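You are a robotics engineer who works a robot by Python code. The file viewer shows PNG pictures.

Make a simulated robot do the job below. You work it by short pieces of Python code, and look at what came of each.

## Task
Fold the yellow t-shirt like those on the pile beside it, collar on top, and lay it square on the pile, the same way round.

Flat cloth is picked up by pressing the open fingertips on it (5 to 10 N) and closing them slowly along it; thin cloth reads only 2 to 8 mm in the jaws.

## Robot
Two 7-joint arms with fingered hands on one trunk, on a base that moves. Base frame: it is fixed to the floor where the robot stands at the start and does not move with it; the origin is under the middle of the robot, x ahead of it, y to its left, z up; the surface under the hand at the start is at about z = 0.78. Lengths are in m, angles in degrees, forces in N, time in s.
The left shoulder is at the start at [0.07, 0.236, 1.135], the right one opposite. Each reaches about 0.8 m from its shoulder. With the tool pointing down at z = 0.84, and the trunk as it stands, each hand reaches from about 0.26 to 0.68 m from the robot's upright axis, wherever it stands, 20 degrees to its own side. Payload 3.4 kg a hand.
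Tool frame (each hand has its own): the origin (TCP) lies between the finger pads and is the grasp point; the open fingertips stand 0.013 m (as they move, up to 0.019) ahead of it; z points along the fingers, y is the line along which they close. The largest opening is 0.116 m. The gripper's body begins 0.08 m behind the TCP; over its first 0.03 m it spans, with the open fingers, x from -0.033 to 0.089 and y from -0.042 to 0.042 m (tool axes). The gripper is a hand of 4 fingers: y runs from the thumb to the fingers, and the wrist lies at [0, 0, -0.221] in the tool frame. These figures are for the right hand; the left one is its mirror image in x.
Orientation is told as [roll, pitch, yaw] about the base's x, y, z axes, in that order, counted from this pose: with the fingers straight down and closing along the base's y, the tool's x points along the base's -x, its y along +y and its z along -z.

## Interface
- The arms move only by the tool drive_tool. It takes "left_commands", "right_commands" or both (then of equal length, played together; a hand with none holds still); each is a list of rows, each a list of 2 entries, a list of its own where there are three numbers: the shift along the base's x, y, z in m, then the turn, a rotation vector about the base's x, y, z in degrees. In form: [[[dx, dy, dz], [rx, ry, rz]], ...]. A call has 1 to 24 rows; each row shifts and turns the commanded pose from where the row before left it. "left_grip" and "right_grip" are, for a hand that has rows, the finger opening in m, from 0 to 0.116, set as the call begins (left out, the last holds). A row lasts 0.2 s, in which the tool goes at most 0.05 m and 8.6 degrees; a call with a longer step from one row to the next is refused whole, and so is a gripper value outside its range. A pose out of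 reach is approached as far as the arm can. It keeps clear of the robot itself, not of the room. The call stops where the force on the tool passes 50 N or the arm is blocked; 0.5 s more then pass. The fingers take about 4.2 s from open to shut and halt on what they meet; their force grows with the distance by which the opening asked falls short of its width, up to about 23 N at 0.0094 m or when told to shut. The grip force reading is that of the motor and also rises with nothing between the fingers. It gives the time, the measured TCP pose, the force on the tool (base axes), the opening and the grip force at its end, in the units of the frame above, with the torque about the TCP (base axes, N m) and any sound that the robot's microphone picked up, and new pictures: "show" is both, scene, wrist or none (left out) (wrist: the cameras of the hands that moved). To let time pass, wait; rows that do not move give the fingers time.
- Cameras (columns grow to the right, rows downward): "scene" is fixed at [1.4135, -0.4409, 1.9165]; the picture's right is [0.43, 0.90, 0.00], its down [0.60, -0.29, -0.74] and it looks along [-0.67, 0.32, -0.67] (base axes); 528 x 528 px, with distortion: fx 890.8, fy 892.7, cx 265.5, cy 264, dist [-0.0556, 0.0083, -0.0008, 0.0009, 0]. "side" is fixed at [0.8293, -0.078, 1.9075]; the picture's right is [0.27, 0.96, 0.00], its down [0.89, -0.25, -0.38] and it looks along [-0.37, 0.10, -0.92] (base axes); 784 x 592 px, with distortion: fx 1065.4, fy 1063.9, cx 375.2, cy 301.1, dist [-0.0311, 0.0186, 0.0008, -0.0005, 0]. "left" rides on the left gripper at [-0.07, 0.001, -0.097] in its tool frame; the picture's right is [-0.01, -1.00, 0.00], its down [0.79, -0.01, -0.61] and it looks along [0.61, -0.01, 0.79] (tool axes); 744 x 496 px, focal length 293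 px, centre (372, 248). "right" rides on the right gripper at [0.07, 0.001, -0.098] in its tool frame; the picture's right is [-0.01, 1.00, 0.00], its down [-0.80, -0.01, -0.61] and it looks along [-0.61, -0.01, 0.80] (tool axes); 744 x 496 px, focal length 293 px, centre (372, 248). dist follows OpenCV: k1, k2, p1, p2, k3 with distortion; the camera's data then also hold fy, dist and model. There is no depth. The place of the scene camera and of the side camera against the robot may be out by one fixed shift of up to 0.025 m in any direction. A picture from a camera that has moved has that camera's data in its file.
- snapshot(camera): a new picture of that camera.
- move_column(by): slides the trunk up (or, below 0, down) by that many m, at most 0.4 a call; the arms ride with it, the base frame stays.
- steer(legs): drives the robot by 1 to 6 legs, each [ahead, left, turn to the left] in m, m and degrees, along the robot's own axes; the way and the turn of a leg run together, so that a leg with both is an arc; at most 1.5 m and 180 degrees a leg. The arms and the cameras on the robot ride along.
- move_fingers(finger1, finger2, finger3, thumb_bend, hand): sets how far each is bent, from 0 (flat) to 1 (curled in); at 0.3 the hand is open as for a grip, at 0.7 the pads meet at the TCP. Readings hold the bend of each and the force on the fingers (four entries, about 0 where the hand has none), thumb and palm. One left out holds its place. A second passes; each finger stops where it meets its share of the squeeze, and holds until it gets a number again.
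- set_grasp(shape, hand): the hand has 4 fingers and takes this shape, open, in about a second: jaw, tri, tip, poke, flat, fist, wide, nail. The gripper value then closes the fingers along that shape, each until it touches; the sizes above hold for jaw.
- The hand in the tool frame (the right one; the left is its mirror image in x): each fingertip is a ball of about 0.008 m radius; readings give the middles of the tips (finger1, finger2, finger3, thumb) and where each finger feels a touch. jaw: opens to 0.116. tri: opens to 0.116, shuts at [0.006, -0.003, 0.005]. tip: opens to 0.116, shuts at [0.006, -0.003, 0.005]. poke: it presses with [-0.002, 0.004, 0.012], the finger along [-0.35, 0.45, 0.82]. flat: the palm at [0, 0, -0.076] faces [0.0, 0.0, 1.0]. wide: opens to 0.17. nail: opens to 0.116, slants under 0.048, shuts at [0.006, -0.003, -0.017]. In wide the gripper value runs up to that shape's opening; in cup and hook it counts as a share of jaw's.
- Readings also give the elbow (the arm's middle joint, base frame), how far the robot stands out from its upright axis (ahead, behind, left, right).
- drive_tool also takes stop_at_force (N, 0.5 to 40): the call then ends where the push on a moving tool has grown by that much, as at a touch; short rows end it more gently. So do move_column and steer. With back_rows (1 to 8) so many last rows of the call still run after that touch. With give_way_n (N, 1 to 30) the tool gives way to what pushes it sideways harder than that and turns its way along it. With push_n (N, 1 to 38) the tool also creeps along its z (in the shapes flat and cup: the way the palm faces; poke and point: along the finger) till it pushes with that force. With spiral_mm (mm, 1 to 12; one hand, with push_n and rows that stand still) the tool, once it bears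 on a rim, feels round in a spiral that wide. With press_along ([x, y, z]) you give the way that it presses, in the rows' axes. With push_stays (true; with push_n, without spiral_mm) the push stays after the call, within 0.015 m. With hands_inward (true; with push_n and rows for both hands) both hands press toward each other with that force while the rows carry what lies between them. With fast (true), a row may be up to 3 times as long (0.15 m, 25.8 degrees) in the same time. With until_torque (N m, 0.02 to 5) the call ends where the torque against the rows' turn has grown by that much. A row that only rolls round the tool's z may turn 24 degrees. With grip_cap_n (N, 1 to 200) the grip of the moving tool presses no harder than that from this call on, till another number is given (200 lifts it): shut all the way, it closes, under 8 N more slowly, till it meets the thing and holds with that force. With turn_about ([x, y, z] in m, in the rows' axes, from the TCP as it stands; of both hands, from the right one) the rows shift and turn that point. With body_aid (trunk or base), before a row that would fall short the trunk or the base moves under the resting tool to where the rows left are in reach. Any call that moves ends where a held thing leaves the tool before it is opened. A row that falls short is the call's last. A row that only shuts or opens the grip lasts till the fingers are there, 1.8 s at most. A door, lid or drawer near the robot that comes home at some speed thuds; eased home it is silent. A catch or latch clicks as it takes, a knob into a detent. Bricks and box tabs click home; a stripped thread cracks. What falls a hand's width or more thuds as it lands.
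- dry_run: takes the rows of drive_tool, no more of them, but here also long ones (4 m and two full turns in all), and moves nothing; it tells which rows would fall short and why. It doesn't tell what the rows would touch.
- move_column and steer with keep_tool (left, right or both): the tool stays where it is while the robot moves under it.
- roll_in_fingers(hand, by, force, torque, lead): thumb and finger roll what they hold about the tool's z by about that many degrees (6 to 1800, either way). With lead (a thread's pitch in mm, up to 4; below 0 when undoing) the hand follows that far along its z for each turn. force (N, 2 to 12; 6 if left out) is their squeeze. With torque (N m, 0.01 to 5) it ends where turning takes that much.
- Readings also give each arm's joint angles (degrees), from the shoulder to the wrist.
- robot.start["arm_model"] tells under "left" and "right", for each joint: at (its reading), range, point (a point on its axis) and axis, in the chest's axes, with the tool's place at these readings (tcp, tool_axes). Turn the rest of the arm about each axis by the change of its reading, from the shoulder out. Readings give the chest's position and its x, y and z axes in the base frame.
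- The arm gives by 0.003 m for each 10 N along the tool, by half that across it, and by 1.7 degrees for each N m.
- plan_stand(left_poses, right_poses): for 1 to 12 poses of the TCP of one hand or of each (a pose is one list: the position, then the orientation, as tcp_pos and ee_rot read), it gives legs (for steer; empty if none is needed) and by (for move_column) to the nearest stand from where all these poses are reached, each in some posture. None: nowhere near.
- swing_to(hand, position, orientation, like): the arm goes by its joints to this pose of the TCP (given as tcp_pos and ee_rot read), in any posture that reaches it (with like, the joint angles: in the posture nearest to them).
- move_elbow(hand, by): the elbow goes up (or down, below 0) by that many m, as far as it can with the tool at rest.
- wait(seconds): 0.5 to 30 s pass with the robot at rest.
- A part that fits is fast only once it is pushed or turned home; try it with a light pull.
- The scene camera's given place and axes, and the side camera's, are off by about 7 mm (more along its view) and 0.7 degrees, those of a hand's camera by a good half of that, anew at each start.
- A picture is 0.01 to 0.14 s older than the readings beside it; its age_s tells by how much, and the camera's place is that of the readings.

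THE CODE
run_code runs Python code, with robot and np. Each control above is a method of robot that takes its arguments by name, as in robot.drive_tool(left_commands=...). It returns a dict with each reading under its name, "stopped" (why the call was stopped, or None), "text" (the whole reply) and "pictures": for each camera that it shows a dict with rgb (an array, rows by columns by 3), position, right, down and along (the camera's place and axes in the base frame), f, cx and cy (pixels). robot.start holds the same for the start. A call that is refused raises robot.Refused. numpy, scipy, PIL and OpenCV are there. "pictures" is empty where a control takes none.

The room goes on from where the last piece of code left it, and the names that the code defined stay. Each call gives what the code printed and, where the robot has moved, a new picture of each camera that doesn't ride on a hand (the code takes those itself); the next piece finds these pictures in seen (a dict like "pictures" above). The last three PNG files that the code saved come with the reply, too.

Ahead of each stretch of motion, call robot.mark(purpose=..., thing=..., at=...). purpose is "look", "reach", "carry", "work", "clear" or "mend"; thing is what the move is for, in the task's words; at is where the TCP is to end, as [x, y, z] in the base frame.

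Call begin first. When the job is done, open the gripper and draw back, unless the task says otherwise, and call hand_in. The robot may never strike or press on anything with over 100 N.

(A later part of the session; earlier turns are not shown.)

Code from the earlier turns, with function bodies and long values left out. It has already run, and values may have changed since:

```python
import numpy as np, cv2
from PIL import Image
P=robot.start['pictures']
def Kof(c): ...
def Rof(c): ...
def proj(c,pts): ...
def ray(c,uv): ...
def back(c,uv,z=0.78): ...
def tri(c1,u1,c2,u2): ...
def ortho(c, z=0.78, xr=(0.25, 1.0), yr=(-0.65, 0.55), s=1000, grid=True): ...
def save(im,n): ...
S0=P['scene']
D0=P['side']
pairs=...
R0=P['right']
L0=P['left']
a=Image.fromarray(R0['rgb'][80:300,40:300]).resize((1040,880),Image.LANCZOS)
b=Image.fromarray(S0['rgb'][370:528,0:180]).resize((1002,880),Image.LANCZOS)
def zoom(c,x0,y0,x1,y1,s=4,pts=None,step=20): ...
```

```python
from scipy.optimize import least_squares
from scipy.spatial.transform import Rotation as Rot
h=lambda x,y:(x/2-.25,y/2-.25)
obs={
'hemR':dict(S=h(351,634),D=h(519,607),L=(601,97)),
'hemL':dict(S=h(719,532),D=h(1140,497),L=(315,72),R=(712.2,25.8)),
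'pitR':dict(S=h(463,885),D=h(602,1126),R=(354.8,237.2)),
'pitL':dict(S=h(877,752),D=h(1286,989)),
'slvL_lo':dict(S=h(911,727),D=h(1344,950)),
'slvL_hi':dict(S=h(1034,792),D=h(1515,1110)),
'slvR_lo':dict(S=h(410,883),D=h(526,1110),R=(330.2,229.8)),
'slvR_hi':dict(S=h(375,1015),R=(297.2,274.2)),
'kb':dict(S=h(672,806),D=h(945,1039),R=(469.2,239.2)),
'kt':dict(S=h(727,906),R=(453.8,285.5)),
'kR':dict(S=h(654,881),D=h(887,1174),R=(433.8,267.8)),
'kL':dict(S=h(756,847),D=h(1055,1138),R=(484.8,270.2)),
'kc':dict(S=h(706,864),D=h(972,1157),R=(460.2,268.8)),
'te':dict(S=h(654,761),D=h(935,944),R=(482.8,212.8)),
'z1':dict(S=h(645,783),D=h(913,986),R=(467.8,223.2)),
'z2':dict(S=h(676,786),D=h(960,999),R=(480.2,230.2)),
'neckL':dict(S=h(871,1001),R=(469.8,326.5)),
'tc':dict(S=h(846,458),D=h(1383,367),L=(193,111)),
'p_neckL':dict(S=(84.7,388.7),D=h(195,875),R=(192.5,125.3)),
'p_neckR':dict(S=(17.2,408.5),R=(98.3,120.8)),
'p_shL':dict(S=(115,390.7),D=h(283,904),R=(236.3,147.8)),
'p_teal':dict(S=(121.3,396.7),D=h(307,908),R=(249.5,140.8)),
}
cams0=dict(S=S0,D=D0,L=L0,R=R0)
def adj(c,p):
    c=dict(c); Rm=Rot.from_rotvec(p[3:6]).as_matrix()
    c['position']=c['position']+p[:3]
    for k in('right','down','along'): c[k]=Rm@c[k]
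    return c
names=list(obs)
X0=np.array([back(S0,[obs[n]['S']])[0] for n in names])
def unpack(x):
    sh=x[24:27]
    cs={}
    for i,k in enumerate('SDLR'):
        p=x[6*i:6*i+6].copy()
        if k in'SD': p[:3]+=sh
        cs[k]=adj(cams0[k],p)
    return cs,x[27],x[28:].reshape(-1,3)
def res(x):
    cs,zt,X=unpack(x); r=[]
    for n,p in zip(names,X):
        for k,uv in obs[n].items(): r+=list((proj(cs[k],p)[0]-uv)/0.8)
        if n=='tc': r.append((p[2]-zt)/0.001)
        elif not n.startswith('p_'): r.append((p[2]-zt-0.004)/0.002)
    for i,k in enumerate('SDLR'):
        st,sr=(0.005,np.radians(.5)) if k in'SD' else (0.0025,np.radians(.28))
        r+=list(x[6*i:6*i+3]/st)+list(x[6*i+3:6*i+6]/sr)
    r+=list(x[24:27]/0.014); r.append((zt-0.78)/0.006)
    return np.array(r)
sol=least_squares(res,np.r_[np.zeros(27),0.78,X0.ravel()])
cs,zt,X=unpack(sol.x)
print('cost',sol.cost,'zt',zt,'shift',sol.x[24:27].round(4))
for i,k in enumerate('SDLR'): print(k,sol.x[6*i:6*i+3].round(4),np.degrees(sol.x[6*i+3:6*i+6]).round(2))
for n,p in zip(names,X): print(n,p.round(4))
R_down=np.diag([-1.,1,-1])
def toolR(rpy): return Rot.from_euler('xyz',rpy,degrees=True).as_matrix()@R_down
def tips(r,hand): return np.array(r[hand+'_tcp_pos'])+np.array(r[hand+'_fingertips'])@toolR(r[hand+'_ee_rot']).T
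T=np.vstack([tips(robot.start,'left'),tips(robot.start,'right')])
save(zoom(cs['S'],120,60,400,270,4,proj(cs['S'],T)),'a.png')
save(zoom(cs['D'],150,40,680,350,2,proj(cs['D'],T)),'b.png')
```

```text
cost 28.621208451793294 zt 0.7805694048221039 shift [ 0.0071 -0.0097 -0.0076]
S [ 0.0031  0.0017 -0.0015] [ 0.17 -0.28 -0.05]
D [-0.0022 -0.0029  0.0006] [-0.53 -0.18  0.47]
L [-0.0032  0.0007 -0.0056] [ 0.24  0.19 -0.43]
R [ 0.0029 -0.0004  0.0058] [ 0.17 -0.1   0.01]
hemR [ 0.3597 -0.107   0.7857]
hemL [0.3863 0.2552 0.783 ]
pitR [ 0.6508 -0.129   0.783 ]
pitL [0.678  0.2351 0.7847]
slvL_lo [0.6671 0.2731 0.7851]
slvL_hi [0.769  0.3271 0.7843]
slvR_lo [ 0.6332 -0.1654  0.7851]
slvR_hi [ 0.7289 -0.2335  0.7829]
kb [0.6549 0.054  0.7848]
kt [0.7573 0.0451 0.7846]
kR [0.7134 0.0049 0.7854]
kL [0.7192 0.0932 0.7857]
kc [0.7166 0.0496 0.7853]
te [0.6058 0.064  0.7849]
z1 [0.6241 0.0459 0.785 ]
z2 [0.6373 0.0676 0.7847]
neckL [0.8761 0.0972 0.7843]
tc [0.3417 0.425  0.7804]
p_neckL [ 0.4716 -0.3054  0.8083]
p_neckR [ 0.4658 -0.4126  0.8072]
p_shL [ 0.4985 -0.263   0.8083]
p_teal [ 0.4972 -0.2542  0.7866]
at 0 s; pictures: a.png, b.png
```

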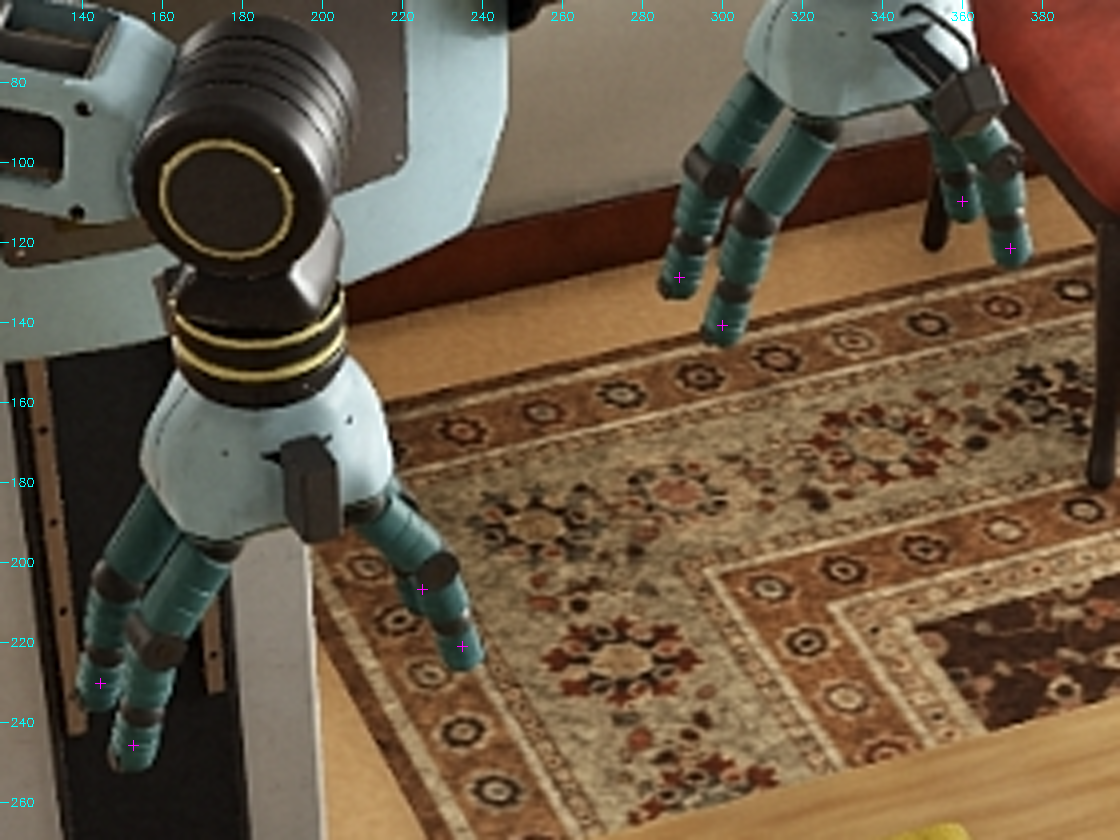

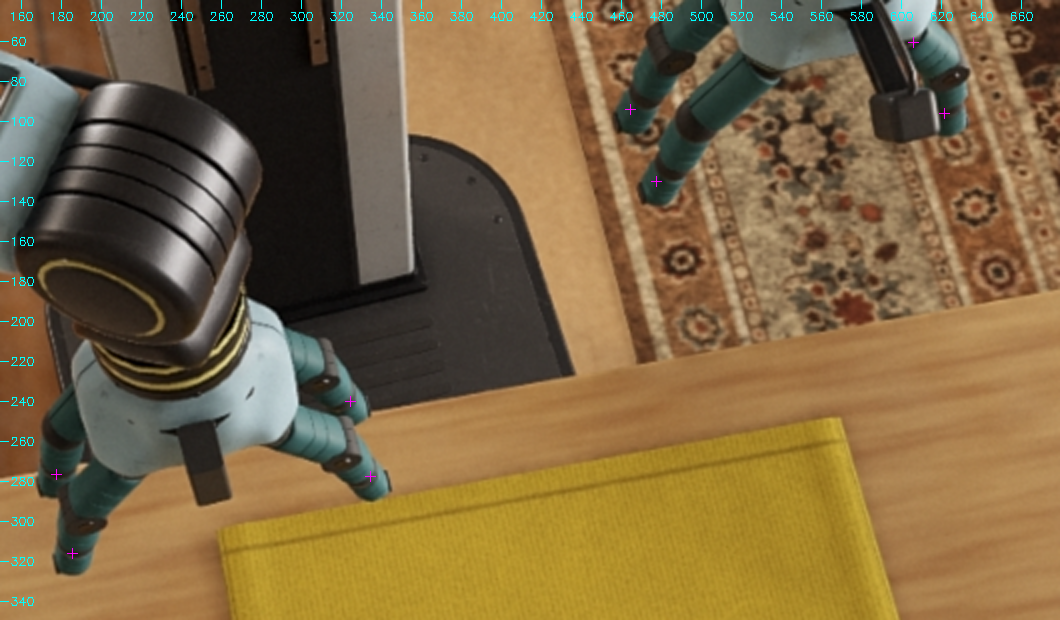

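```python
xs=sol.x
CAL={'scene':np.r_[xs[0:3]+xs[24:27],xs[3:6]],'side':np.r_[xs[6:9]+xs[24:27],xs[9:12]]}
def cal(c,name):
    if name in CAL: return adj(c,CAL[name])
    return c
save(ortho(cs['S'],z=0.784,xr=(0.28,0.95),yr=(-0.3,0.45),s=1500),'a.png')
a=ortho(cs['S'],z=0.808,xr=(0.42,0.76),yr=(-0.52,-0.2),s=1800);b=ortho(cs['R'],z=0.808,xr=(0.42,0.76),yr=(-0.52,-0.2),s=1800);c=ortho(cs['D'],z=0.808,xr=(0.42,0.76),yr=(-0.52,-0.2),s=1800)
save(np.hstack([a,b,c]),'b.png')
AM=robot.start['arm_model']
def fk(hand,q,full=False):
    m=AM[hand]; R=np.eye(3); t=np.zeros(3); pts=[]
    for i in range(7):
        p=np.array(m['point'][i]); ax=np.array(m['axis'][i]); ax=ax/np.linalg.norm(ax)
        pts.append(R@p+t)
        Ri=Rot.from_rotvec(ax*np.radians(q[i]-m['at'][i])).as_matrix()
        t=R@(p-Ri@p)+t; R=R@Ri
    pos=R@np.array(m['tcp'])+t; Rt=R@np.array(m['tool_axes']).T
    return (pos,Rt,np.array(pts)) if full else (pos,Rt)
for hd in('left','right'): print(fk(hd,AM[hd]['at'],True))
# robot body from pictures
for n,a,b in [('chest low L',('S',(488/2,205/2)),None)]: pass
print(back(cs['D'],[(357,175),(330,181),(436,226),(405,140),(356,107)],z=0.2).round(3))
print(back(cs['L'],[(365,130),(495,140),(480,220),(372,220),(393,196),(455,196)],z=0.2).round(3))
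```

```text
(array([ 0.3631,  0.1819, -0.0225]), array([[-1.0e+00, -2.0e-04,  2.7e-03],
       [-2.0e-04,  1.0e+00,  0.0e+00],
       [-2.7e-03,  0.0e+00, -1.0e+00]]), array([[6.720e-02, 1.687e-01, 3.000e-04],
       [6.720e-02, 2.356e-01, 4.000e-04],
       [1.009e-01, 2.999e-01, 3.870e-02],
       [1.999e-01, 4.327e-01, 1.389e-01],
       [2.650e-01, 3.614e-01, 1.694e-01],
       [3.625e-01, 1.819e-01, 1.989e-01],
       [3.627e-01, 1.819e-01, 1.439e-01]]))
(array([ 0.4428, -0.1003, -0.0744]), array([[-1.0e+00,  6.0e-04,  4.2e-03],
       [ 6.0e-04,  1.0e+00,  2.0e-04],
       [-4.2e-03,  2.0e-04, -1.0e+00]]), array([[ 6.720e-02, -1.697e-01,  2.000e-04],
       [ 6.720e-02, -2.366e-01,  2.000e-04],
       [ 1.181e-01, -2.742e-01,  5.230e-02],
       [ 2.551e-01, -3.399e-01,  1.723e-01],
       [ 3.284e-01, -2.702e-01,  1.763e-01],
       [ 4.419e-01, -1.004e-01,  1.471e-01],
       [ 4.421e-01, -1.003e-01,  9.210e-02]]))
[[-0.09   0.113  0.2  ]
 [-0.091  0.063  0.2  ]
 [ 0.047  0.222  0.2  ]
 [-0.138  0.217  0.2  ]
 [-0.231  0.149  0.2  ]]
[[ 0.154  0.21   0.2  ]
 [ 0.122 -0.226  0.2  ]
 [-0.194 -0.247  0.2  ]
 [-0.195  0.187  0.2  ]
 [-0.088  0.107  0.2  ]
 [-0.087 -0.128  0.2  ]]
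at 0 s; pictures: a.png, b.png
```

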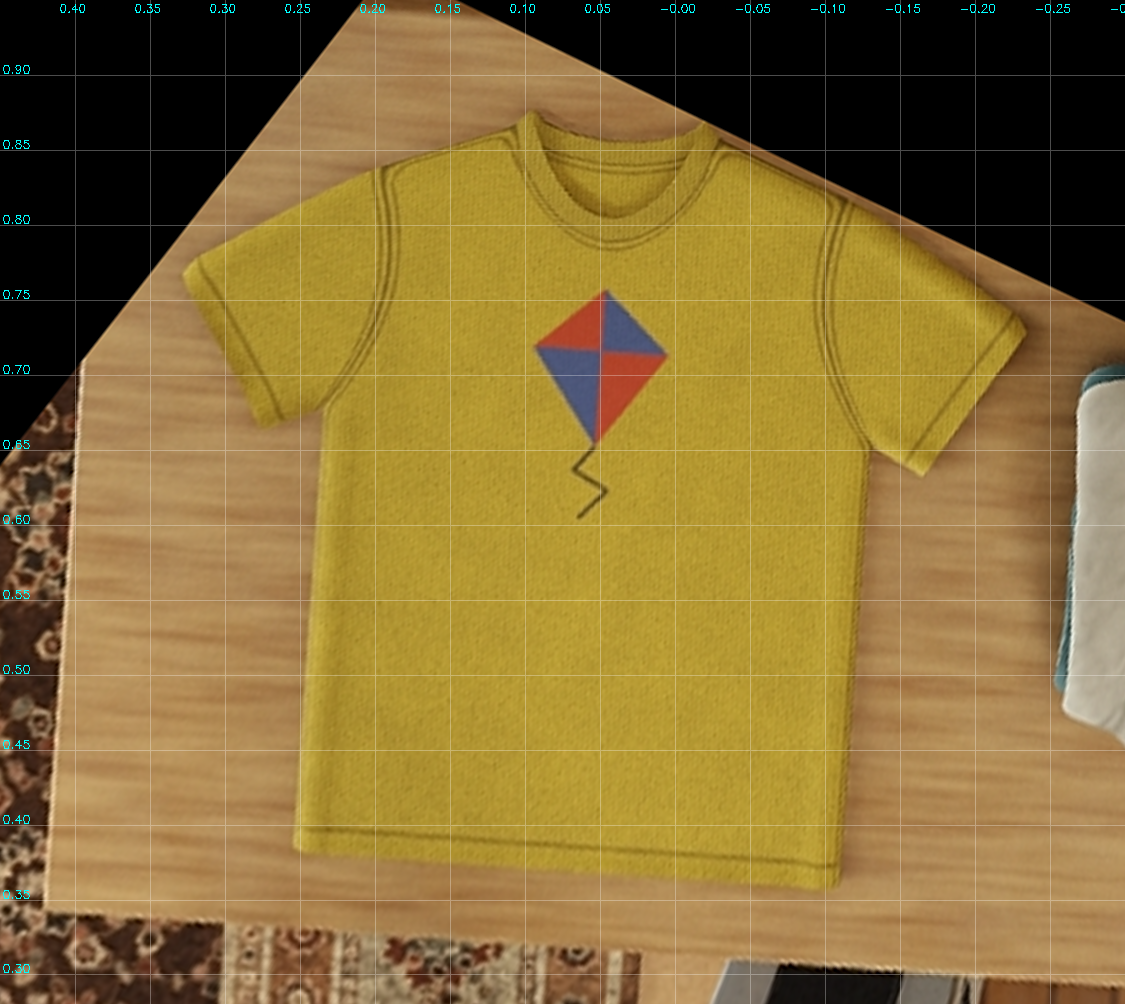

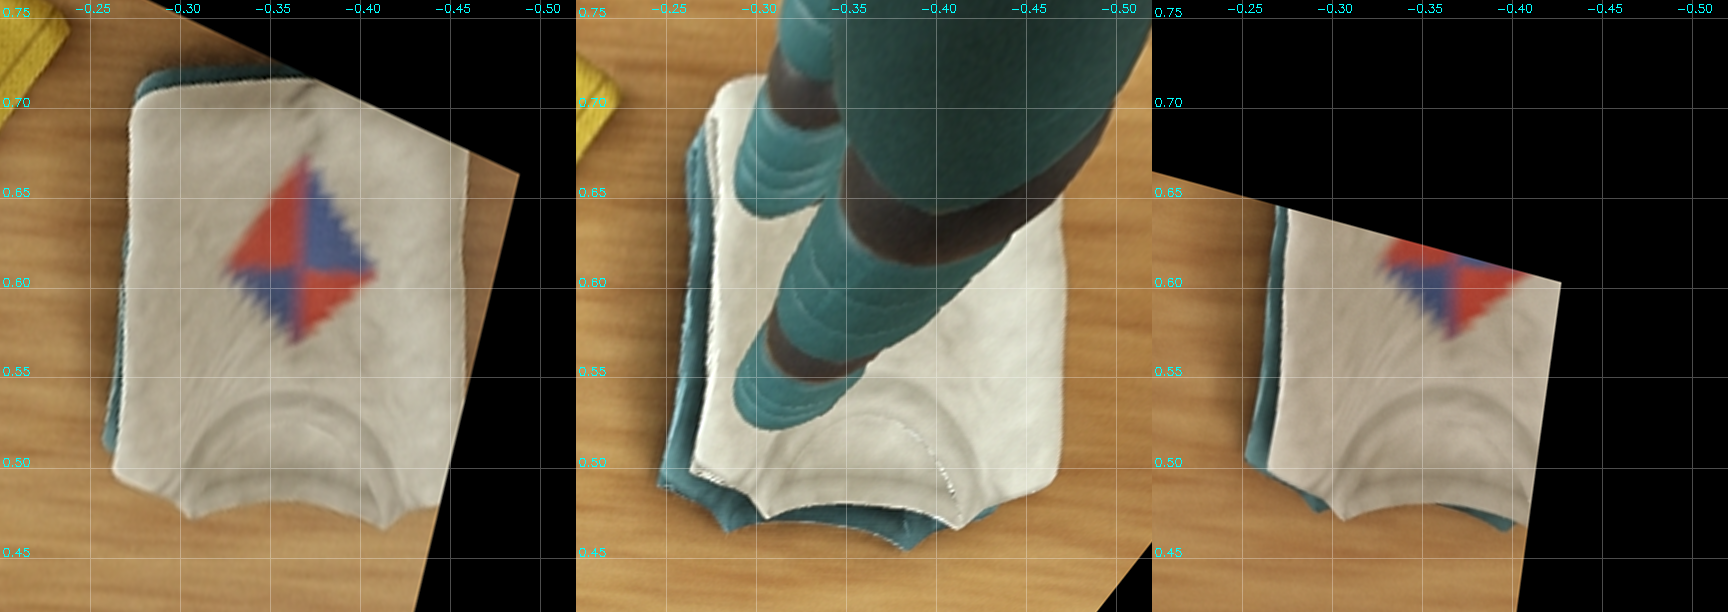

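```python
print('panel screw',tri(cs['S'],(219.3,98.7),cs['L'],(456,385)))
print('chair legs',back(cs['S'],[(395,180),(481,162),(354,121)],z=0).round(2))
def Rz(a): return Rot.from_euler('z',a,degrees=True).as_matrix()
def Rx(a): return Rot.from_euler('x',a,degrees=True).as_matrix()
def Ry(a): return Rot.from_euler('y',a,degrees=True).as_matrix()
H0=np.array([0.373,0.074,0]);YAW0=-4.2
def SP(u,v,z=0,H=H0,yaw=YAW0): return H+Rz(yaw)@np.array([u,v,z])
last=robot.start
def cur(hand,r=None):
    r=r or last
    return np.array(r[hand+'_tcp_pos'],float),Rot.from_euler('xyz',r[hand+'_ee_rot'],degrees=True).as_matrix()
def rows_from(p,R,wps):
    rows=[]
    for q,Q in wps:
        rows.append([list(map(float,q-p)),list(map(float,Rot.from_matrix(Q@R.T).as_rotvec(degrees=True)))]); p,R=q,Q
    return rows
def emu(wps,st):
    # world waypoints for a stand st=(x,y,heading,dz) -> the same, relative to where the robot stands now
    b=last['robot x, y, heading']; Rr=Rz(b[2]-st[2])
    return [(Rr@(q-np.array([st[0],st[1],st[3]]))+np.array([b[0],b[1],0]),Rr@Q) for q,Q in wps]
def dry(L,R,st=None):
    kw={}
    if L: kw['left_commands']=rows_from(*cur('left'),emu(L,st) if st else L)
    if R: kw['right_commands']=rows_from(*cur('right'),emu(R,st) if st else R)
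    return robot.dry_run(**kw)
gH=SP(0.029,0.097,0.80); gS=SP(0.440,0.097,0.80); print(gH,gS)
print(robot.plan_stand(left_poses=[list(gH)+[0,0,-4.2]],right_poses=[list(gS)+[0,0,175.8]])['text'])
print(robot.plan_stand(right_poses=[list(gH)+[0,0,-4.2]],left_poses=[list(gS)+[0,0,-4.2]])['text'])
up=np.array([0,0,1.])
st=(0.22,-0.13,48,0)
L=[(gH+0.2*up,Rz(-4.2)),(gH+0.1*up,Rz(-4.2)),(gH,Rz(-4.2))]
R=[(gS+0.2*up+np.array([-.08,-.12,0]),Rz(110)),(gS+0.1*up,Rz(175.8)),(gS,Rz(175.8))]
r=dry(L,R,st); print(r.keys()); print(r['text'])
```

```text
panel screw (array([0.11807762, 0.09193344, 1.03907395]), np.float64(0.0017951437276040596))
chair legs [[-0.68  1.09  0.  ]
 [-0.64  1.44  0.  ]
 [-1.07  1.15  0.  ]]
[0.40902622 0.1686156  0.8       ] [0.81892248 0.1385147  0.8       ]
legs: [[0.15, 0.075, 0.0], [0.0, 0.0, 60.0]]
by: 0.0
legs: [[0.3, 0.075, 0.0], [0.0, 0.0, -15.0]]
by: 0.1
dict_keys(['stopped', 'text', 'every row is in reach', 'left fingertips at the last pose, as now bent (base frame)', 'right fingertips at the last pose, as now bent (base frame)', 'pictures'])
every row is in reach
left fingertips at the last pose, as now bent (base frame): [[0.412, 0.082, 0.795], [0.389, 0.112, 0.795], [0.284, 0.031, 0.796], [0.307, 0.001, 0.796]]
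right fingertips at the last pose, as now bent (base frame): [[0.558, -0.325, 0.795], [0.535, -0.294, 0.795], [0.639, -0.214, 0.796], [0.663, -0.244, 0.796]]
at 0 s; pictures: scene, side
```

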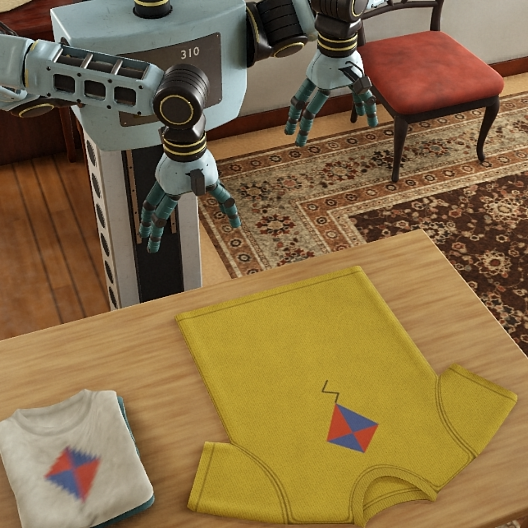

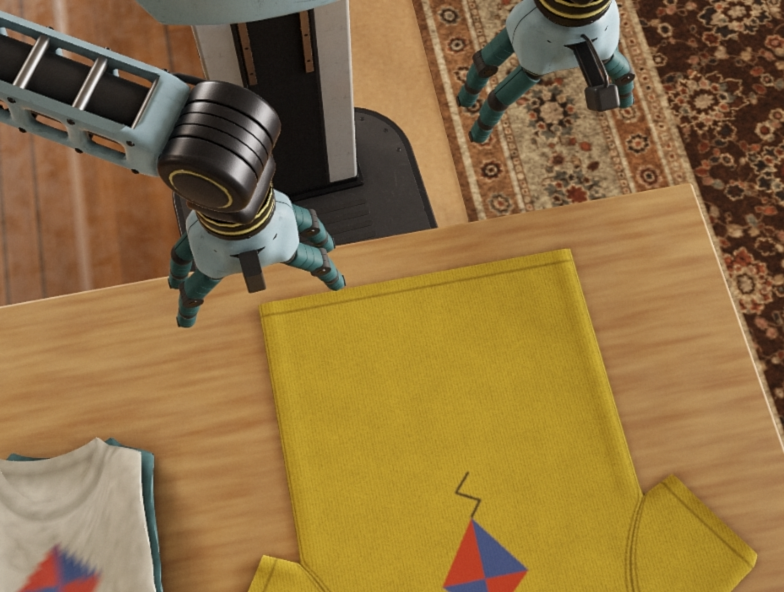

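```python
import time
def flip_path(yn=-0.03,psi=-6,xn=0.41,tl=35,tr=50,trx=15,top=1.175,span=0.385):
    u=Rz(psi)@np.array([1.,0,0]); v=Rz(psi)@np.array([0,1.,0])
    En=np.array([xn,yn,0.81]); Ef=En+0.411*u
    L=[(gH+0.2*up,Rz(-4.2)),(gH+0.1*up,Rz(-4.2)),(gH,Rz(-4.2))]
    R=[(gS+0.2*up+np.array([-.08,-.12,0]),Rz(110)),(gS+0.1*up,Rz(175.8)),(gS,Rz(175.8))]
    Tn=En+span*v; Tn[2]=top; Tf=Ef+span*v; Tf[2]=top
    def oL(s): return Rz(psi)@Rx(tl*s)
    def oR(s): return Rz(psi)@Ry(-trx*s)@Rx(tr*s)@Rz(180)
    for s in(.25,.5,.75,1):
        L.append((gH+(Tn-gH)*s,oL(s))); R.append((gS+(Tf-gS)*s,oR(s)))
    for s in(.8,.6,.4,.2,0):
        L.append((En+(Tn-En)*s,oL(s))); R.append((Ef+(Tf-Ef)*s,oR(s)))
    return L,R
t=time.time()
for st in [(0.22,-0.13,48,0),(0.2,-0.1,48,0),(0.2,-0.15,55,0),(0.18,-0.1,55,0),(0.22,-0.13,48,0.08)]:
    r=dry(*flip_path(),st)
    print(st,[l for l in r['text'].split('\n') if 'fingertips' not in l],round(time.time()-t,1))
```

```text
(0.22, -0.13, 48, 0) ['every row is in reach'] 0.2
(0.2, -0.1, 48, 0) ['every row is in reach'] 0.4
(0.2, -0.15, 55, 0) ['every row is in reach'] 0.6
(0.18, -0.1, 55, 0) ['every row is in reach'] 1.1
(0.22, -0.13, 48, 0.08) ['every row is in reach'] 1.3
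at 0 s; pictures: scene, side
```

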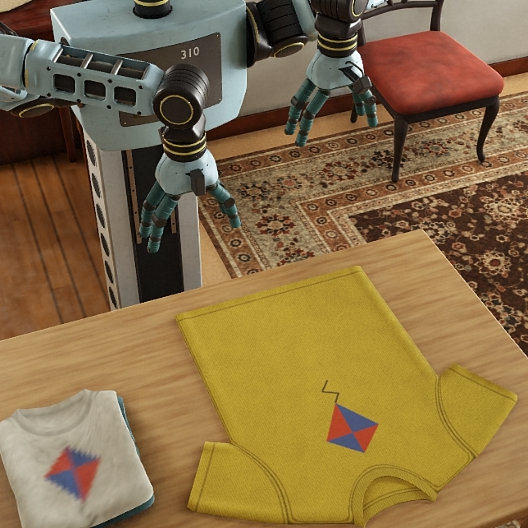

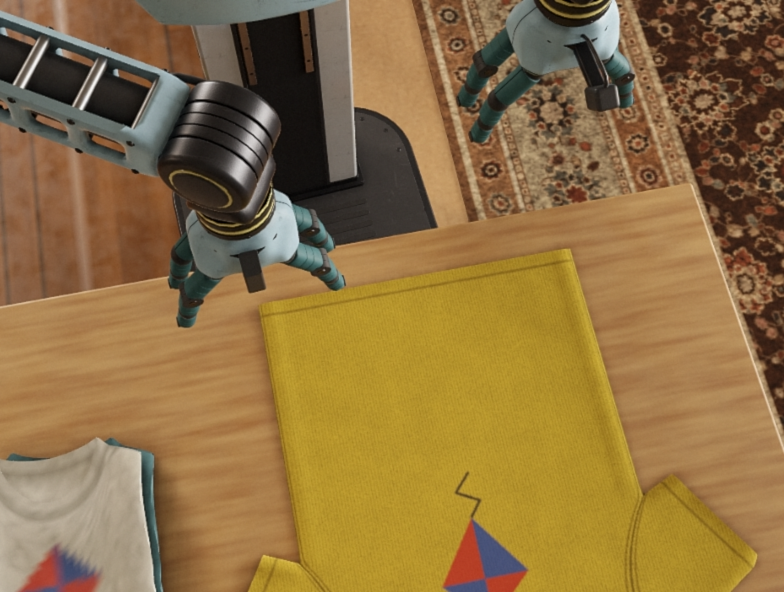

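```python
def short(r): return [l[:260] for l in r['text'].split('\n') if 'fingertips' not in l]
for st in [(0.2,-0.1,48,0),(0.17,-0.08,48,0),(0.2,-0.05,40,0),(0.24,-0.02,30,0),(0.2,0.0,45,0),(0.15,-0.1,48,0)]:
  for kw in [dict(),dict(tl=20,tr=35,trx=10),dict(yn=-0.08),dict(yn=-0.13),dict(tl=0,tr=0,trx=0)]:
    r=dry(*flip_path(**kw),st)
    print(st,kw,short(r))
```

```text
0 degrees; no clear posture reaches the last pose from here; it does with the base -0.071 m ahead and -0.071 to the left; it does with the tool turned b"]
(0.2, -0.1, 48, 0) {'tl': 0, 'tr': 0, 'trx': 0} ['right hand would fall short: row 5, 6, 7, 8, 9 (row 5: the arm is stretched; short by 0.049 m and 0.0 degrees; another posture of the arm reaches the last pose; with body_aid the robot looks for a place from which the rows are in reach)']
(0.17, -0.08, 48, 0) {} ['every row is in reach']
(0.17, -0.08, 48, 0) {'tl': 20, 'tr': 35, 'trx': 10} ['right hand would fall short: row 7, 8 (row 7: the arm is stretched; short by 0.067 m and 6.0 degrees; another posture of the arm reaches the last pose; with body_aid the robot looks for a place from which the rows are in reach)']
(0.17, -0.08, 48, 0) {'yn': -0.08} ["left hand would fall short: row 12 (row 12: the arm would meet the robot's body; short by 0.047 m and 3.0 degrees; no clear posture reaches the last pose from here; it does with the base -0.1 m ahead and 0.0 to the left; it does with the tool turned by [-9.0, "]
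(0.17, -0.08, 48, 0) {'yn': -0.13} ["left hand would fall short: row 11, 12 (row 11: the arm would meet the robot's body; short by 0.057 m and 3.0 degrees; no clear posture reaches the last pose from here; it does with the base -0.071 m ahead and -0.071 to the left; it does with the tool turned b"]
(0.17, -0.08, 48, 0) {'tl': 0, 'tr': 0, 'trx': 0} ['right hand would fall short: row 5, 6, 7, 8, 9 (row 5: the arm is stretched; short by 0.07 m and 0.0 degrees; another posture of the arm reaches the last pose; with body_aid the robot looks for a place from which the rows are in reach)']
(0.2, -0.05, 40, 0) {} ['every row is in reach']
(0.2, -0.05, 40, 0) {'tl': 20, 'tr': 35, 'trx': 10} ['right hand would fall short: row 7 (row 7: the arm is stretched; short by 0.035 m and 3.0 degrees; another posture of the arm reaches the last pose; with body_aid the robot looks for a place from which the rows are in reach)']
(0.2, -0.05, 40, 0) {'yn': -0.08} ["left hand would fall short: row 12 (row 12: the arm would meet the robot's body; short by 0.081 m and 6.0 degrees; no clear posture reaches the last pose from here; it does with the base -0.1 m ahead and 0.0 to the left; it does with the tool turned by [-10.0,"]
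(0.2, -0.05, 40, 0) {'yn': -0.13} ["left hand would fall short: row 11, 12 (row 11: the arm would meet the robot's body; short by 0.069 m and 4.0 degrees; no clear posture reaches the last pose from here; it does with the base -0.071 m ahead and -0.071 to the left; it does with the tool turned b"]
(0.2, -0.05, 40, 0) {'tl': 0, 'tr': 0, 'trx': 0} ['right hand would fall short: row 5, 6, 7, 8, 9 (row 5: the arm is stretched; short by 0.042 m and 0.0 degrees; another posture of the arm reaches the last pose; with body_aid the robot looks for a place from which the rows are in reach)']
(0.24, -0.02, 30, 0) {} ["left hand would fall short: row 12 (row 12: the arm would meet the robot's body; short by 0.096 m and 7.0 degrees; the last pose is in reach with the trunk moved by 0.1 m; with body_aid the robot looks for a place from which the rows are in reach)"]
(0.24, -0.02, 30, 0) {'tl': 20, 'tr': 35, 'trx': 10} ["left hand would fall short: row 12 (row 12: the arm would meet the robot's body; short by 0.077 m and 3.0 degrees; the last pose is in reach with the trunk moved by 0.1 m; with body_aid the robot looks for a place from which the rows are in reach)", 'right hand would fall short: row 7 (row 7: the arm is stretched; short by 0.015 m and 1.0 degrees; another posture of the arm reaches the last pose; with body_aid the robot looks for a place from which the rows are in reach)']
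(0.24, -0.02, 30, 0) {'yn': -0.08} ["left hand would fall short: row 11, 12 (row 11: the arm would meet the robot's body; short by 0.08 m and 6.0 degrees; the last pose is in reach with the trunk moved by -0.45 m; with body_aid the robot looks for a place from which the rows are in reach)"]
(0.24, -0.02, 30, 0) {'yn': -0.13} ["left hand would fall short: row 10, 11, 12 (row 10: the arm would meet the robot's body; short by 0.062 m and 4.0 degrees; no clear posture reaches the last pose from here; it does with the base -0.071 m ahead and -0.071 to the left and the trunk moved by 0.15"]
(0.24, -0.02, 30, 0) {'tl': 0, 'tr': 0, 'trx': 0} ["left hand would fall short: row 12 (row 12: the arm would meet the robot's body; short by 0.066 m and 0.0 degrees; the last pose is in reach with the trunk moved by 0.1 m; with body_aid the robot looks for a place from which the rows are in reach)", 'right hand would fall short: row 5, 6, 7, 8, 9 (row 5: the arm is stretched; short by 0.026 m and 0.0 degrees; another posture of the arm reaches the last pose; with body_aid the robot looks for a place from which the rows are in reach)']
(0.2, 0.0, 45, 0) {} ["left hand would fall short: row 11, 12 (row 11: the arm would meet the robot's body; short by 0.007 m and 0.0 degrees; no clear posture reaches the last pose from here; it does with the base -0.1 m ahead and 0.0 to the left; it does with the tool turned by [-1"]
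(0.2, 0.0, 45, 0) {'tl': 20, 'tr': 35, 'trx': 10} ["left hand would fall short: row 12 (row 12: the arm would meet the robot's body; short by 0.093 m and 4.0 degrees; no clear posture reaches the last pose from here; it does with the base -0.1 m ahead and 0.0 to the left; it does with the tool turned by [-19.0,"]
(0.2, 0.0, 45, 0) {'yn': -0.08} ["left hand would fall short: row 11, 12 (row 11: the arm would meet the robot's body; short by 0.105 m and 7.0 degrees; no clear posture reaches the last pose from here; it does with the base 0.0 m ahead and -0.1 to the left and the trunk moved by 0.15; with bo"]
(0.2, 0.0, 45, 0) {'yn': -0.13} ["left hand would fall short: row 10, 11, 12 (row 10: the arm would meet the robot's body; short by 0.093 m and 6.0 degrees; no clear posture reaches the last pose from here; it does with the base -0.141 m ahead and -0.141 to the left; with body_aid the robot lo"]
(0.2, 0.0, 45, 0) {'tl': 0, 'tr': 0, 'trx': 0} ["left hand would fall short: row 12 (row 12: the arm would meet the robot's body; short by 0.081 m and 0.0 degrees; no clear posture reaches the last pose from here; it does with the base -0.1 m ahead and 0.0 to the left; it does with the tool turned by [-19.0,", 'right hand would fall short: row 6, 7, 8 (row 6: the arm is stretched; short by 0.034 m and 0.0 degrees; another posture of the arm reaches the last pose; with body_aid the robot looks for a place from which the rows are in reach)']
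(0.15, -0.1, 48, 0) {} ['right hand would fall short: row 7 (row 7: the arm is stretched; short by 0.011 m and 1.0 degrees; another posture of the arm reaches the last pose; with body_aid the robot looks for a place from which the rows are in reach)']
(0.15, -0.1, 48, 0) {'tl': 20, 'tr': 35, 'trx': 10} ['right hand would fall short: row 6, 7, 8 (row 6: the arm is stretched; short by 0.07 m and 6.0 degrees; another posture of the arm reaches the last pose; with body_aid the robot looks for a place from which the rows are in reach)']
(0.15, -0.1, 48, 0) {'yn': -0.08} ["left hand would fall short: row 12 (row 12: the arm would meet the robot's body; short by 0.024 m and 2.0 degrees; no clear posture reaches the last pose from here; it does with the base -0.1 m ahead and 0.0 to the left; it does with the tool turned by [-9.0, "]
(0.15, -0.1, 48, 0) {'yn': -0.13} ["left hand would fall short: row 11, 12 (row 11: the arm would meet the robot's body; short by 0.024 m and 2.0 degrees; no clear posture reaches the last pose from here; it does with the base -0.071 m ahead and -0.071 to the left; it does with the tool turned b"]
(0.15, -0.1, 48, 0) {'tl': 0, 'tr': 0, 'trx': 0} ['right hand would fall short: row 4, 5, 6, 7, 8, 9 (row 4: the arm is stretched; short by 0.065 m and 2.0 degrees; another posture of the arm reaches the last pose; with body_aid the robot looks for a place from which the rows are in reach)']
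at 0 s; pictures: scene, side
```

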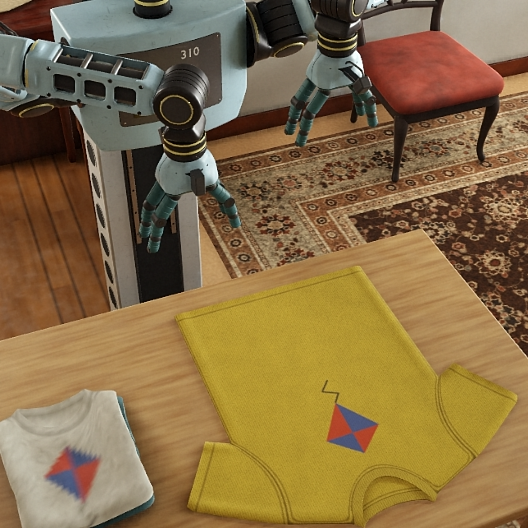

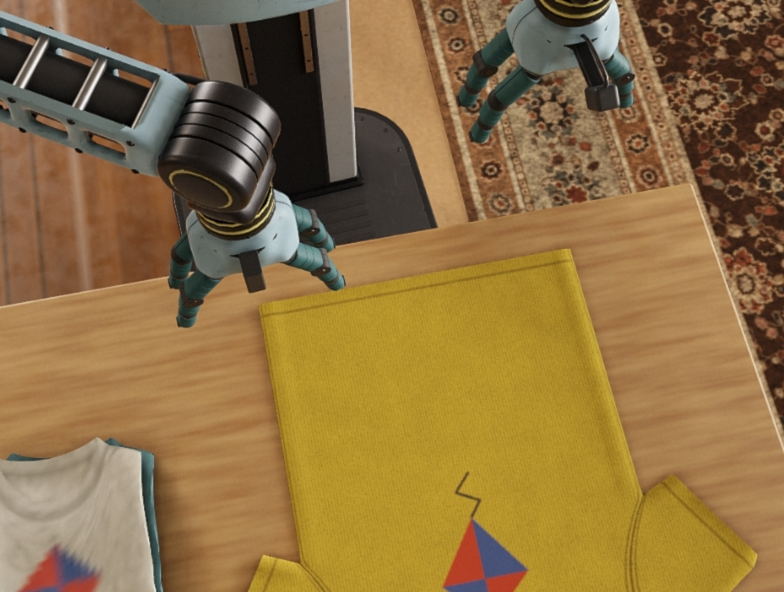

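```python
def flip_path(yn=-0.015,psi=-7,xn=0.41,tl=30,tr=50,trx=15,top=1.175,span=0.385,ry=180):
    u=Rz(psi)@np.array([1.,0,0]); v=Rz(psi)@np.array([0,1.,0])
    En=np.array([xn,yn,0.81]); Ef=En+0.411*u
    L=[(gH+0.2*up,Rz(-4.2)),(gH+0.1*up,Rz(-4.2)),(gH,Rz(-4.2))]
    R=[(gS+0.2*up+np.array([-.08,-.12,0]),Rz(110 if ry else 20)),(gS+0.1*up,Rz(ry-4.2)),(gS,Rz(ry-4.2))]
    Tn=En+span*v; Tn[2]=top; Tf=Ef+span*v; Tf[2]=top
    def oL(s): return Rz(psi)@Rx(tl*s)
    def oR(s): return Rz(psi)@Ry(-trx*s)@Rx(tr*s)@Rz(ry)
    for s in(.25,.5,.75,1):
        L.append((gH+(Tn-gH)*s,oL(s))); R.append((gS+(Tf-gS)*s,oR(s)))
    for s in(.8,.6,.4,.2,0):
        L.append((En+(Tn-En)*s,oL(s))); R.append((Ef+(Tf-Ef)*s,oR(s)))
    # second fold
    a=En+0.23*v; a[2]=0.8; b=En+0.335*u+0.319*v; b[2]=0.8
    L+= [(En+0.08*up+0.03*v,oL(0)),(a+.06*up,oL(0)),(a,oL(0)),(a-0.06*v+.07*up,oL(0)),(a-0.12*v+.01*up,oL(0))]
    R+= [(Ef+0.08*up+0.03*v,oR(0)),(b+.06*up,oR(0)),(b,oR(0)),(b-0.145*v+.15*up,oR(0)),(b-0.29*v+.01*up,oR(0))]
    return L,R
for st in [(0.205,-0.075,46,0),(0.22,-0.08,48,0),(0.22,-0.07,50,0),(0.21,-0.06,50,0),(0.20,-0.06,54,0)]:
  for kw in [dict(),dict(ry=0),dict(yn=-0.035)]:
    r=dry(*flip_path(**kw),st)
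    print(st,kw,[s[:130] for s in short(r)])
```

```text
(0.205, -0.075, 46, 0) {} ['right hand would fall short: row 15 (row 15: the arm is stretched; short by 0.01 m and 0.0 degrees; another posture of the arm rea']
(0.205, -0.075, 46, 0) {'ry': 0} ['right hand would fall short: row 15, 17 (row 15: the arm is stretched; short by 0.01 m and 0.0 degrees; another posture of the arm']
(0.205, -0.075, 46, 0) {'yn': -0.035} ['every row is in reach']
(0.22, -0.08, 48, 0) {} ['every row is in reach']
(0.22, -0.08, 48, 0) {'ry': 0} ['right hand would fall short: row 16, 17 (row 16: joint 3, 7 at its end (1 is at the shoulder); short by 0.021 m and 1.0 degrees; a']
(0.22, -0.08, 48, 0) {'yn': -0.035} ["left hand would fall short: row 12 (row 12: the arm would meet the robot's body; short by 0.018 m and 1.0 degrees; another posture"]
(0.22, -0.07, 50, 0) {} ["left hand would fall short: row 12 (row 12: the arm would meet the robot's body; short by 0.01 m and 1.0 degrees; another posture "]
(0.22, -0.07, 50, 0) {'ry': 0} ["left hand would fall short: row 12 (row 12: the arm would meet the robot's body; short by 0.01 m and 1.0 degrees; another posture ", 'right hand would fall short: row 16, 17 (row 16: joint 3, 7 at its end (1 is at the shoulder); short by 0.084 m and 1.0 degrees; a']
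(0.22, -0.07, 50, 0) {'yn': -0.035} ["left hand would fall short: row 12, 13 (row 12: the arm would meet the robot's body; short by 0.056 m and 3.0 degrees; another pos"]
(0.21, -0.06, 50, 0) {} ["left hand would fall short: row 12 (row 12: the arm would meet the robot's body; short by 0.022 m and 1.0 degrees; another posture"]
(0.21, -0.06, 50, 0) {'ry': 0} ["left hand would fall short: row 12 (row 12: the arm would meet the robot's body; short by 0.022 m and 1.0 degrees; another posture", 'right hand would fall short: row 16, 17 (row 16: joint 3, 7 at its end (1 is at the shoulder); short by 0.053 m and 1.0 degrees; a']
(0.21, -0.06, 50, 0) {'yn': -0.035} ["left hand would fall short: row 12, 13 (row 12: the arm would meet the robot's body; short by 0.069 m and 4.0 degrees; another pos"]
(0.2, -0.06, 54, 0) {} ["left hand would fall short: row 12 (row 12: the arm would meet the robot's body; short by 0.019 m and 1.0 degrees; another posture"]
(0.2, -0.06, 54, 0) {'ry': 0} ["left hand would fall short: row 12 (row 12: the arm would meet the robot's body; short by 0.019 m and 1.0 degrees; another posture", 'right hand would fall short: row 16, 17 (row 16: joint 6, 7 at its end (1 is at the shoulder); short by 0.059 m and 0.0 degrees; a']
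(0.2, -0.06, 54, 0) {'yn': -0.035} ["left hand would fall short: row 12, 13 (row 12: the arm would meet the robot's body; short by 0.056 m and 3.0 degrees; another pos"]
at 0 s; pictures: scene, side
```

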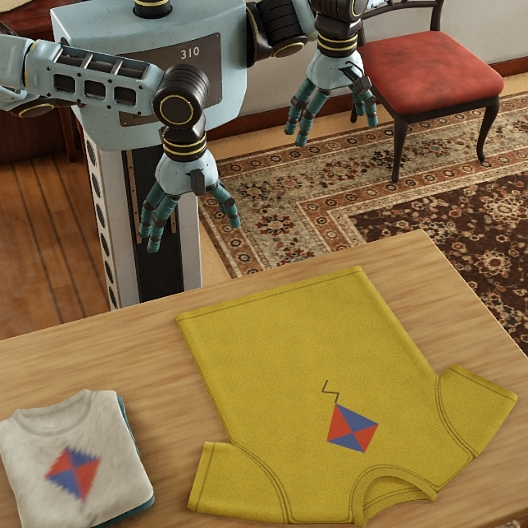

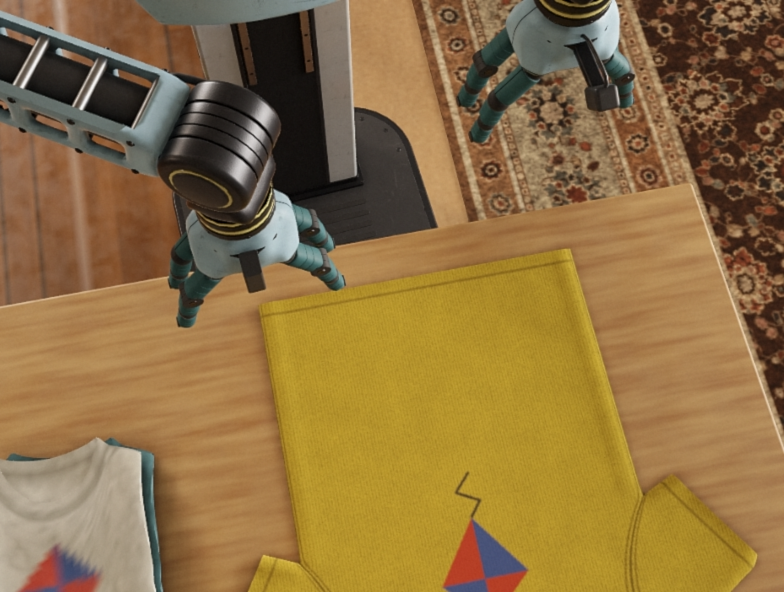

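```python
def leg_to(x,y,hd):
    b=last['robot x, y, heading']; d=Rz(-b[2])@np.array([x-b[0],y-b[1],0]); th=np.radians(hd-b[2])
    if abs(th)<1e-3: return [float(d[0]),float(d[1]),float(hd-b[2])]
    V=np.array([[np.sin(th),-(1-np.cos(th))],[1-np.cos(th),np.sin(th)]])/th
    a=np.linalg.solve(V,d[:2]); return [float(a[0]),float(a[1]),float(hd-b[2])]
def show(r):
    keys=['stopped','time_s','robot x, y, heading','chest position']
    print({k:r.get(k) for k in keys})
    for hd in('left','right'):
        print(hd,*[f"{k}={r.get(hd+'_'+k)}" for k in('tcp_pos','ee_rot','ft_force','opening','finger_force','finger forces','joint angles','elbow')])
robot.mark(purpose='reach',thing='yellow t-shirt',at=[float(x) for x in gS])
lg=leg_to(0.212,-0.08,46); print(lg)
last=robot.steer(legs=[lg]); print(last['text'])
```

```text
[0.1687010504898411, -0.1591662114048509, 46.2]
time_s: 2.6
left_tcp_pos: [0.3348, 0.3106, 1.111]
left_ee_rot: [-0.1, 0.1, 46.1]
left_ft_force: [0.3, 0.9, -0.2]
left_moment: [-0.12, 0.05, -0.02]
left_opening: 0.1158
left_finger_force: 0.1
left_shape: jaw
left_bend: [0.3, 0.3, 0.3, 0.3]
left_finger forces: [0.0, 0.0, 0.1, 0.0, 0.0, 0.1]
left_fingertips: [[-0.0194, 0.066, 0.0049], [0.019, 0.0657, 0.0045], [0.019, -0.0663, 0.0049], [-0.0191, -0.0662, 0.0046]]
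left_joint angles: [138.5, 51.6, -106.6, 114.8, -54.1, 98.2, -28.5]
left_elbow: [0.04, 0.366, 1.273]
right_tcp_pos: [0.5929, 0.172, 1.059]
right_ee_rot: [-0.1, 0.1, 46.0]
right_ft_force: [0.2, 0.2, 0.3]
right_moment: [-0.02, 0.03, 0.01]
right_opening: 0.1158
right_finger_force: 0.0
right_shape: jaw
right_bend: [0.3, 0.3, 0.3, 0.3]
right_finger forces: [0.1, 0.1, 0.0, 0.0, 0.0, 0.0]
right_fingertips: [[0.0188, 0.0661, 0.0051], [-0.0188, 0.0658, 0.0052], [-0.0193, -0.0662, 0.0052], [0.0187, -0.0655, 0.0047]]
right_joint angles: [135.6, 27.3, -119.8, 97.3, -51.2, 81.7, 146.4]
right_elbow: [0.635, -0.131, 1.307]
trunk travel left (down, up): [-0.642, 0.298]
robot x, y, heading: [0.2145, -0.0795, 46.3]
stands out: [0.5, 0.26, 0.5, 0.41]
chest position: [0.2124, -0.0792, 1.1351]
chest axes: [[0.6939, 0.7201, -0.0019], [-0.7201, 0.6939, -0.0006], [0.0009, 0.0017, 1.0]]
at 3 s; pictures: scene, side
```

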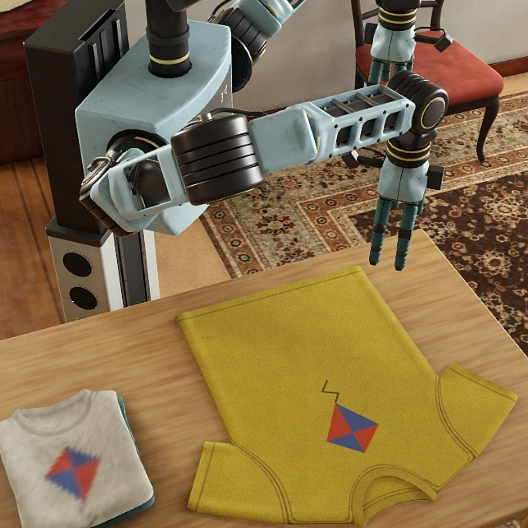

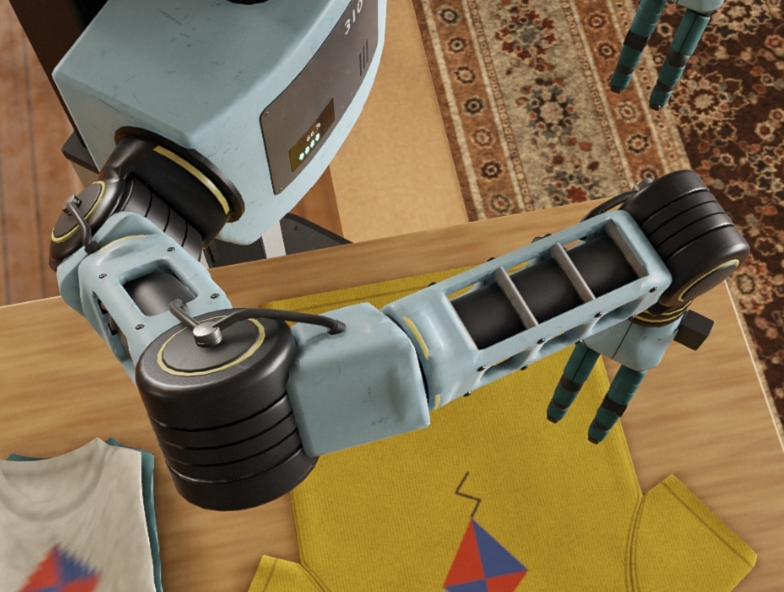

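```python
from scipy.spatial.transform import Slerp
def bez(pts,t):
    pts=[np.array(p,float) for p in pts]
    while len(pts)>1: pts=[a+(b-a)*t for a,b in zip(pts[:-1],pts[1:])]
    return pts[0]
def ease(t,k=0.6): return (1-k)*t+k*(0.5-0.5*np.cos(np.pi*t))
def path(hand,ctrl,Rend,n,k=0.6,rk=0.3):
    p,R=cur(hand); rv=Rot.from_matrix(Rend@R.T).as_rotvec()
    return [(bez([p]+list(ctrl),ease(i/n,k)),Rot.from_rotvec(rv*ease(i/n,rk)).as_matrix()@R) for i in range(1,n+1)]
def mk(L,R):
    kw={}
    if L: kw['left_commands']=rows_from(*cur('left'),L)
    if R: kw['right_commands']=rows_from(*cur('right'),R)
    return kw
def chk(kw):
    for k,v in kw.items():
        print(k,len(v),'max step',round(max(np.linalg.norm(a) for a,b in v),4),round(max(np.linalg.norm(b) for a,b in v),2))
    r=robot.dry_run(**kw); print(short(r)); return 'every row is in reach' in r['text']
def go(L,R,**opt):
    global last
    kw=mk(L,R)
    assert chk(kw)
    last=robot.drive_tool(**kw,**opt); show(last); return last
pH=gH.copy();pH[2]=0.822; pS=gS.copy(); pS[2]=0.822
L=path('left',[pH+0.12*up,pH],Rz(-4.2),19); R=path('right',[pS+0.14*up,pS],Rz(175.8),19)
r=go(L,R,left_grip=0.06,right_grip=0.06,show='wrist')
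print(r['left_fingertips'],r['right_fingertips'])
save(np.vstack([r['pictures']['left']['rgb'],r['pictures']['right']['rgb']]),'w.png')
```

```text
left_commands 19 max step 0.0248 3.1
right_commands 19 max step 0.0252 8.0
['every row is in reach']
{'stopped': None, 'time_s': 7.1, 'robot x, y, heading': [0.2144, -0.0795, 46.3], 'chest position': [0.2144, -0.0792, 1.1354]}
left tcp_pos=[0.4101, 0.1678, 0.8222] ee_rot=[-0.1, 0.3, -4.4] ft_force=[0.1, -0.5, 1.0] opening=0.0601 finger_force=0.1 finger forces=[0.1, 0.1, 0.0, 0.0, 0.0, 0.1] joint angles=[106.6, 17.0, -121.3, 121.5, -89.2, 59.7, -40.6] elbow=[0.231, 0.361, 1.198]
right tcp_pos=[0.8207, 0.1385, 0.8212] ee_rot=[0.0, 0.2, 175.9] ft_force=[0.0, 0.0, 0.2] opening=0.0597 finger_force=0.0 finger forces=[0.1, 0.0, 0.0, 0.0, 0.0, 0.0] joint angles=[95.9, 36.4, -119.3, 65.0, -74.3, 68.9, -15.3] elbow=[0.695, -0.124, 1.146]
[[-0.0191, 0.0378, 0.0052], [0.0192, 0.0374, 0.0051], [0.0193, -0.0373, 0.0052], [-0.0189, -0.0379, 0.0048]] [[0.0191, 0.038, 0.0046], [-0.0188, 0.038, 0.0055], [-0.0188, -0.0376, 0.0052], [0.0187, -0.0379, 0.0054]]
at 7 s; pictures: scene, side, w.png
```

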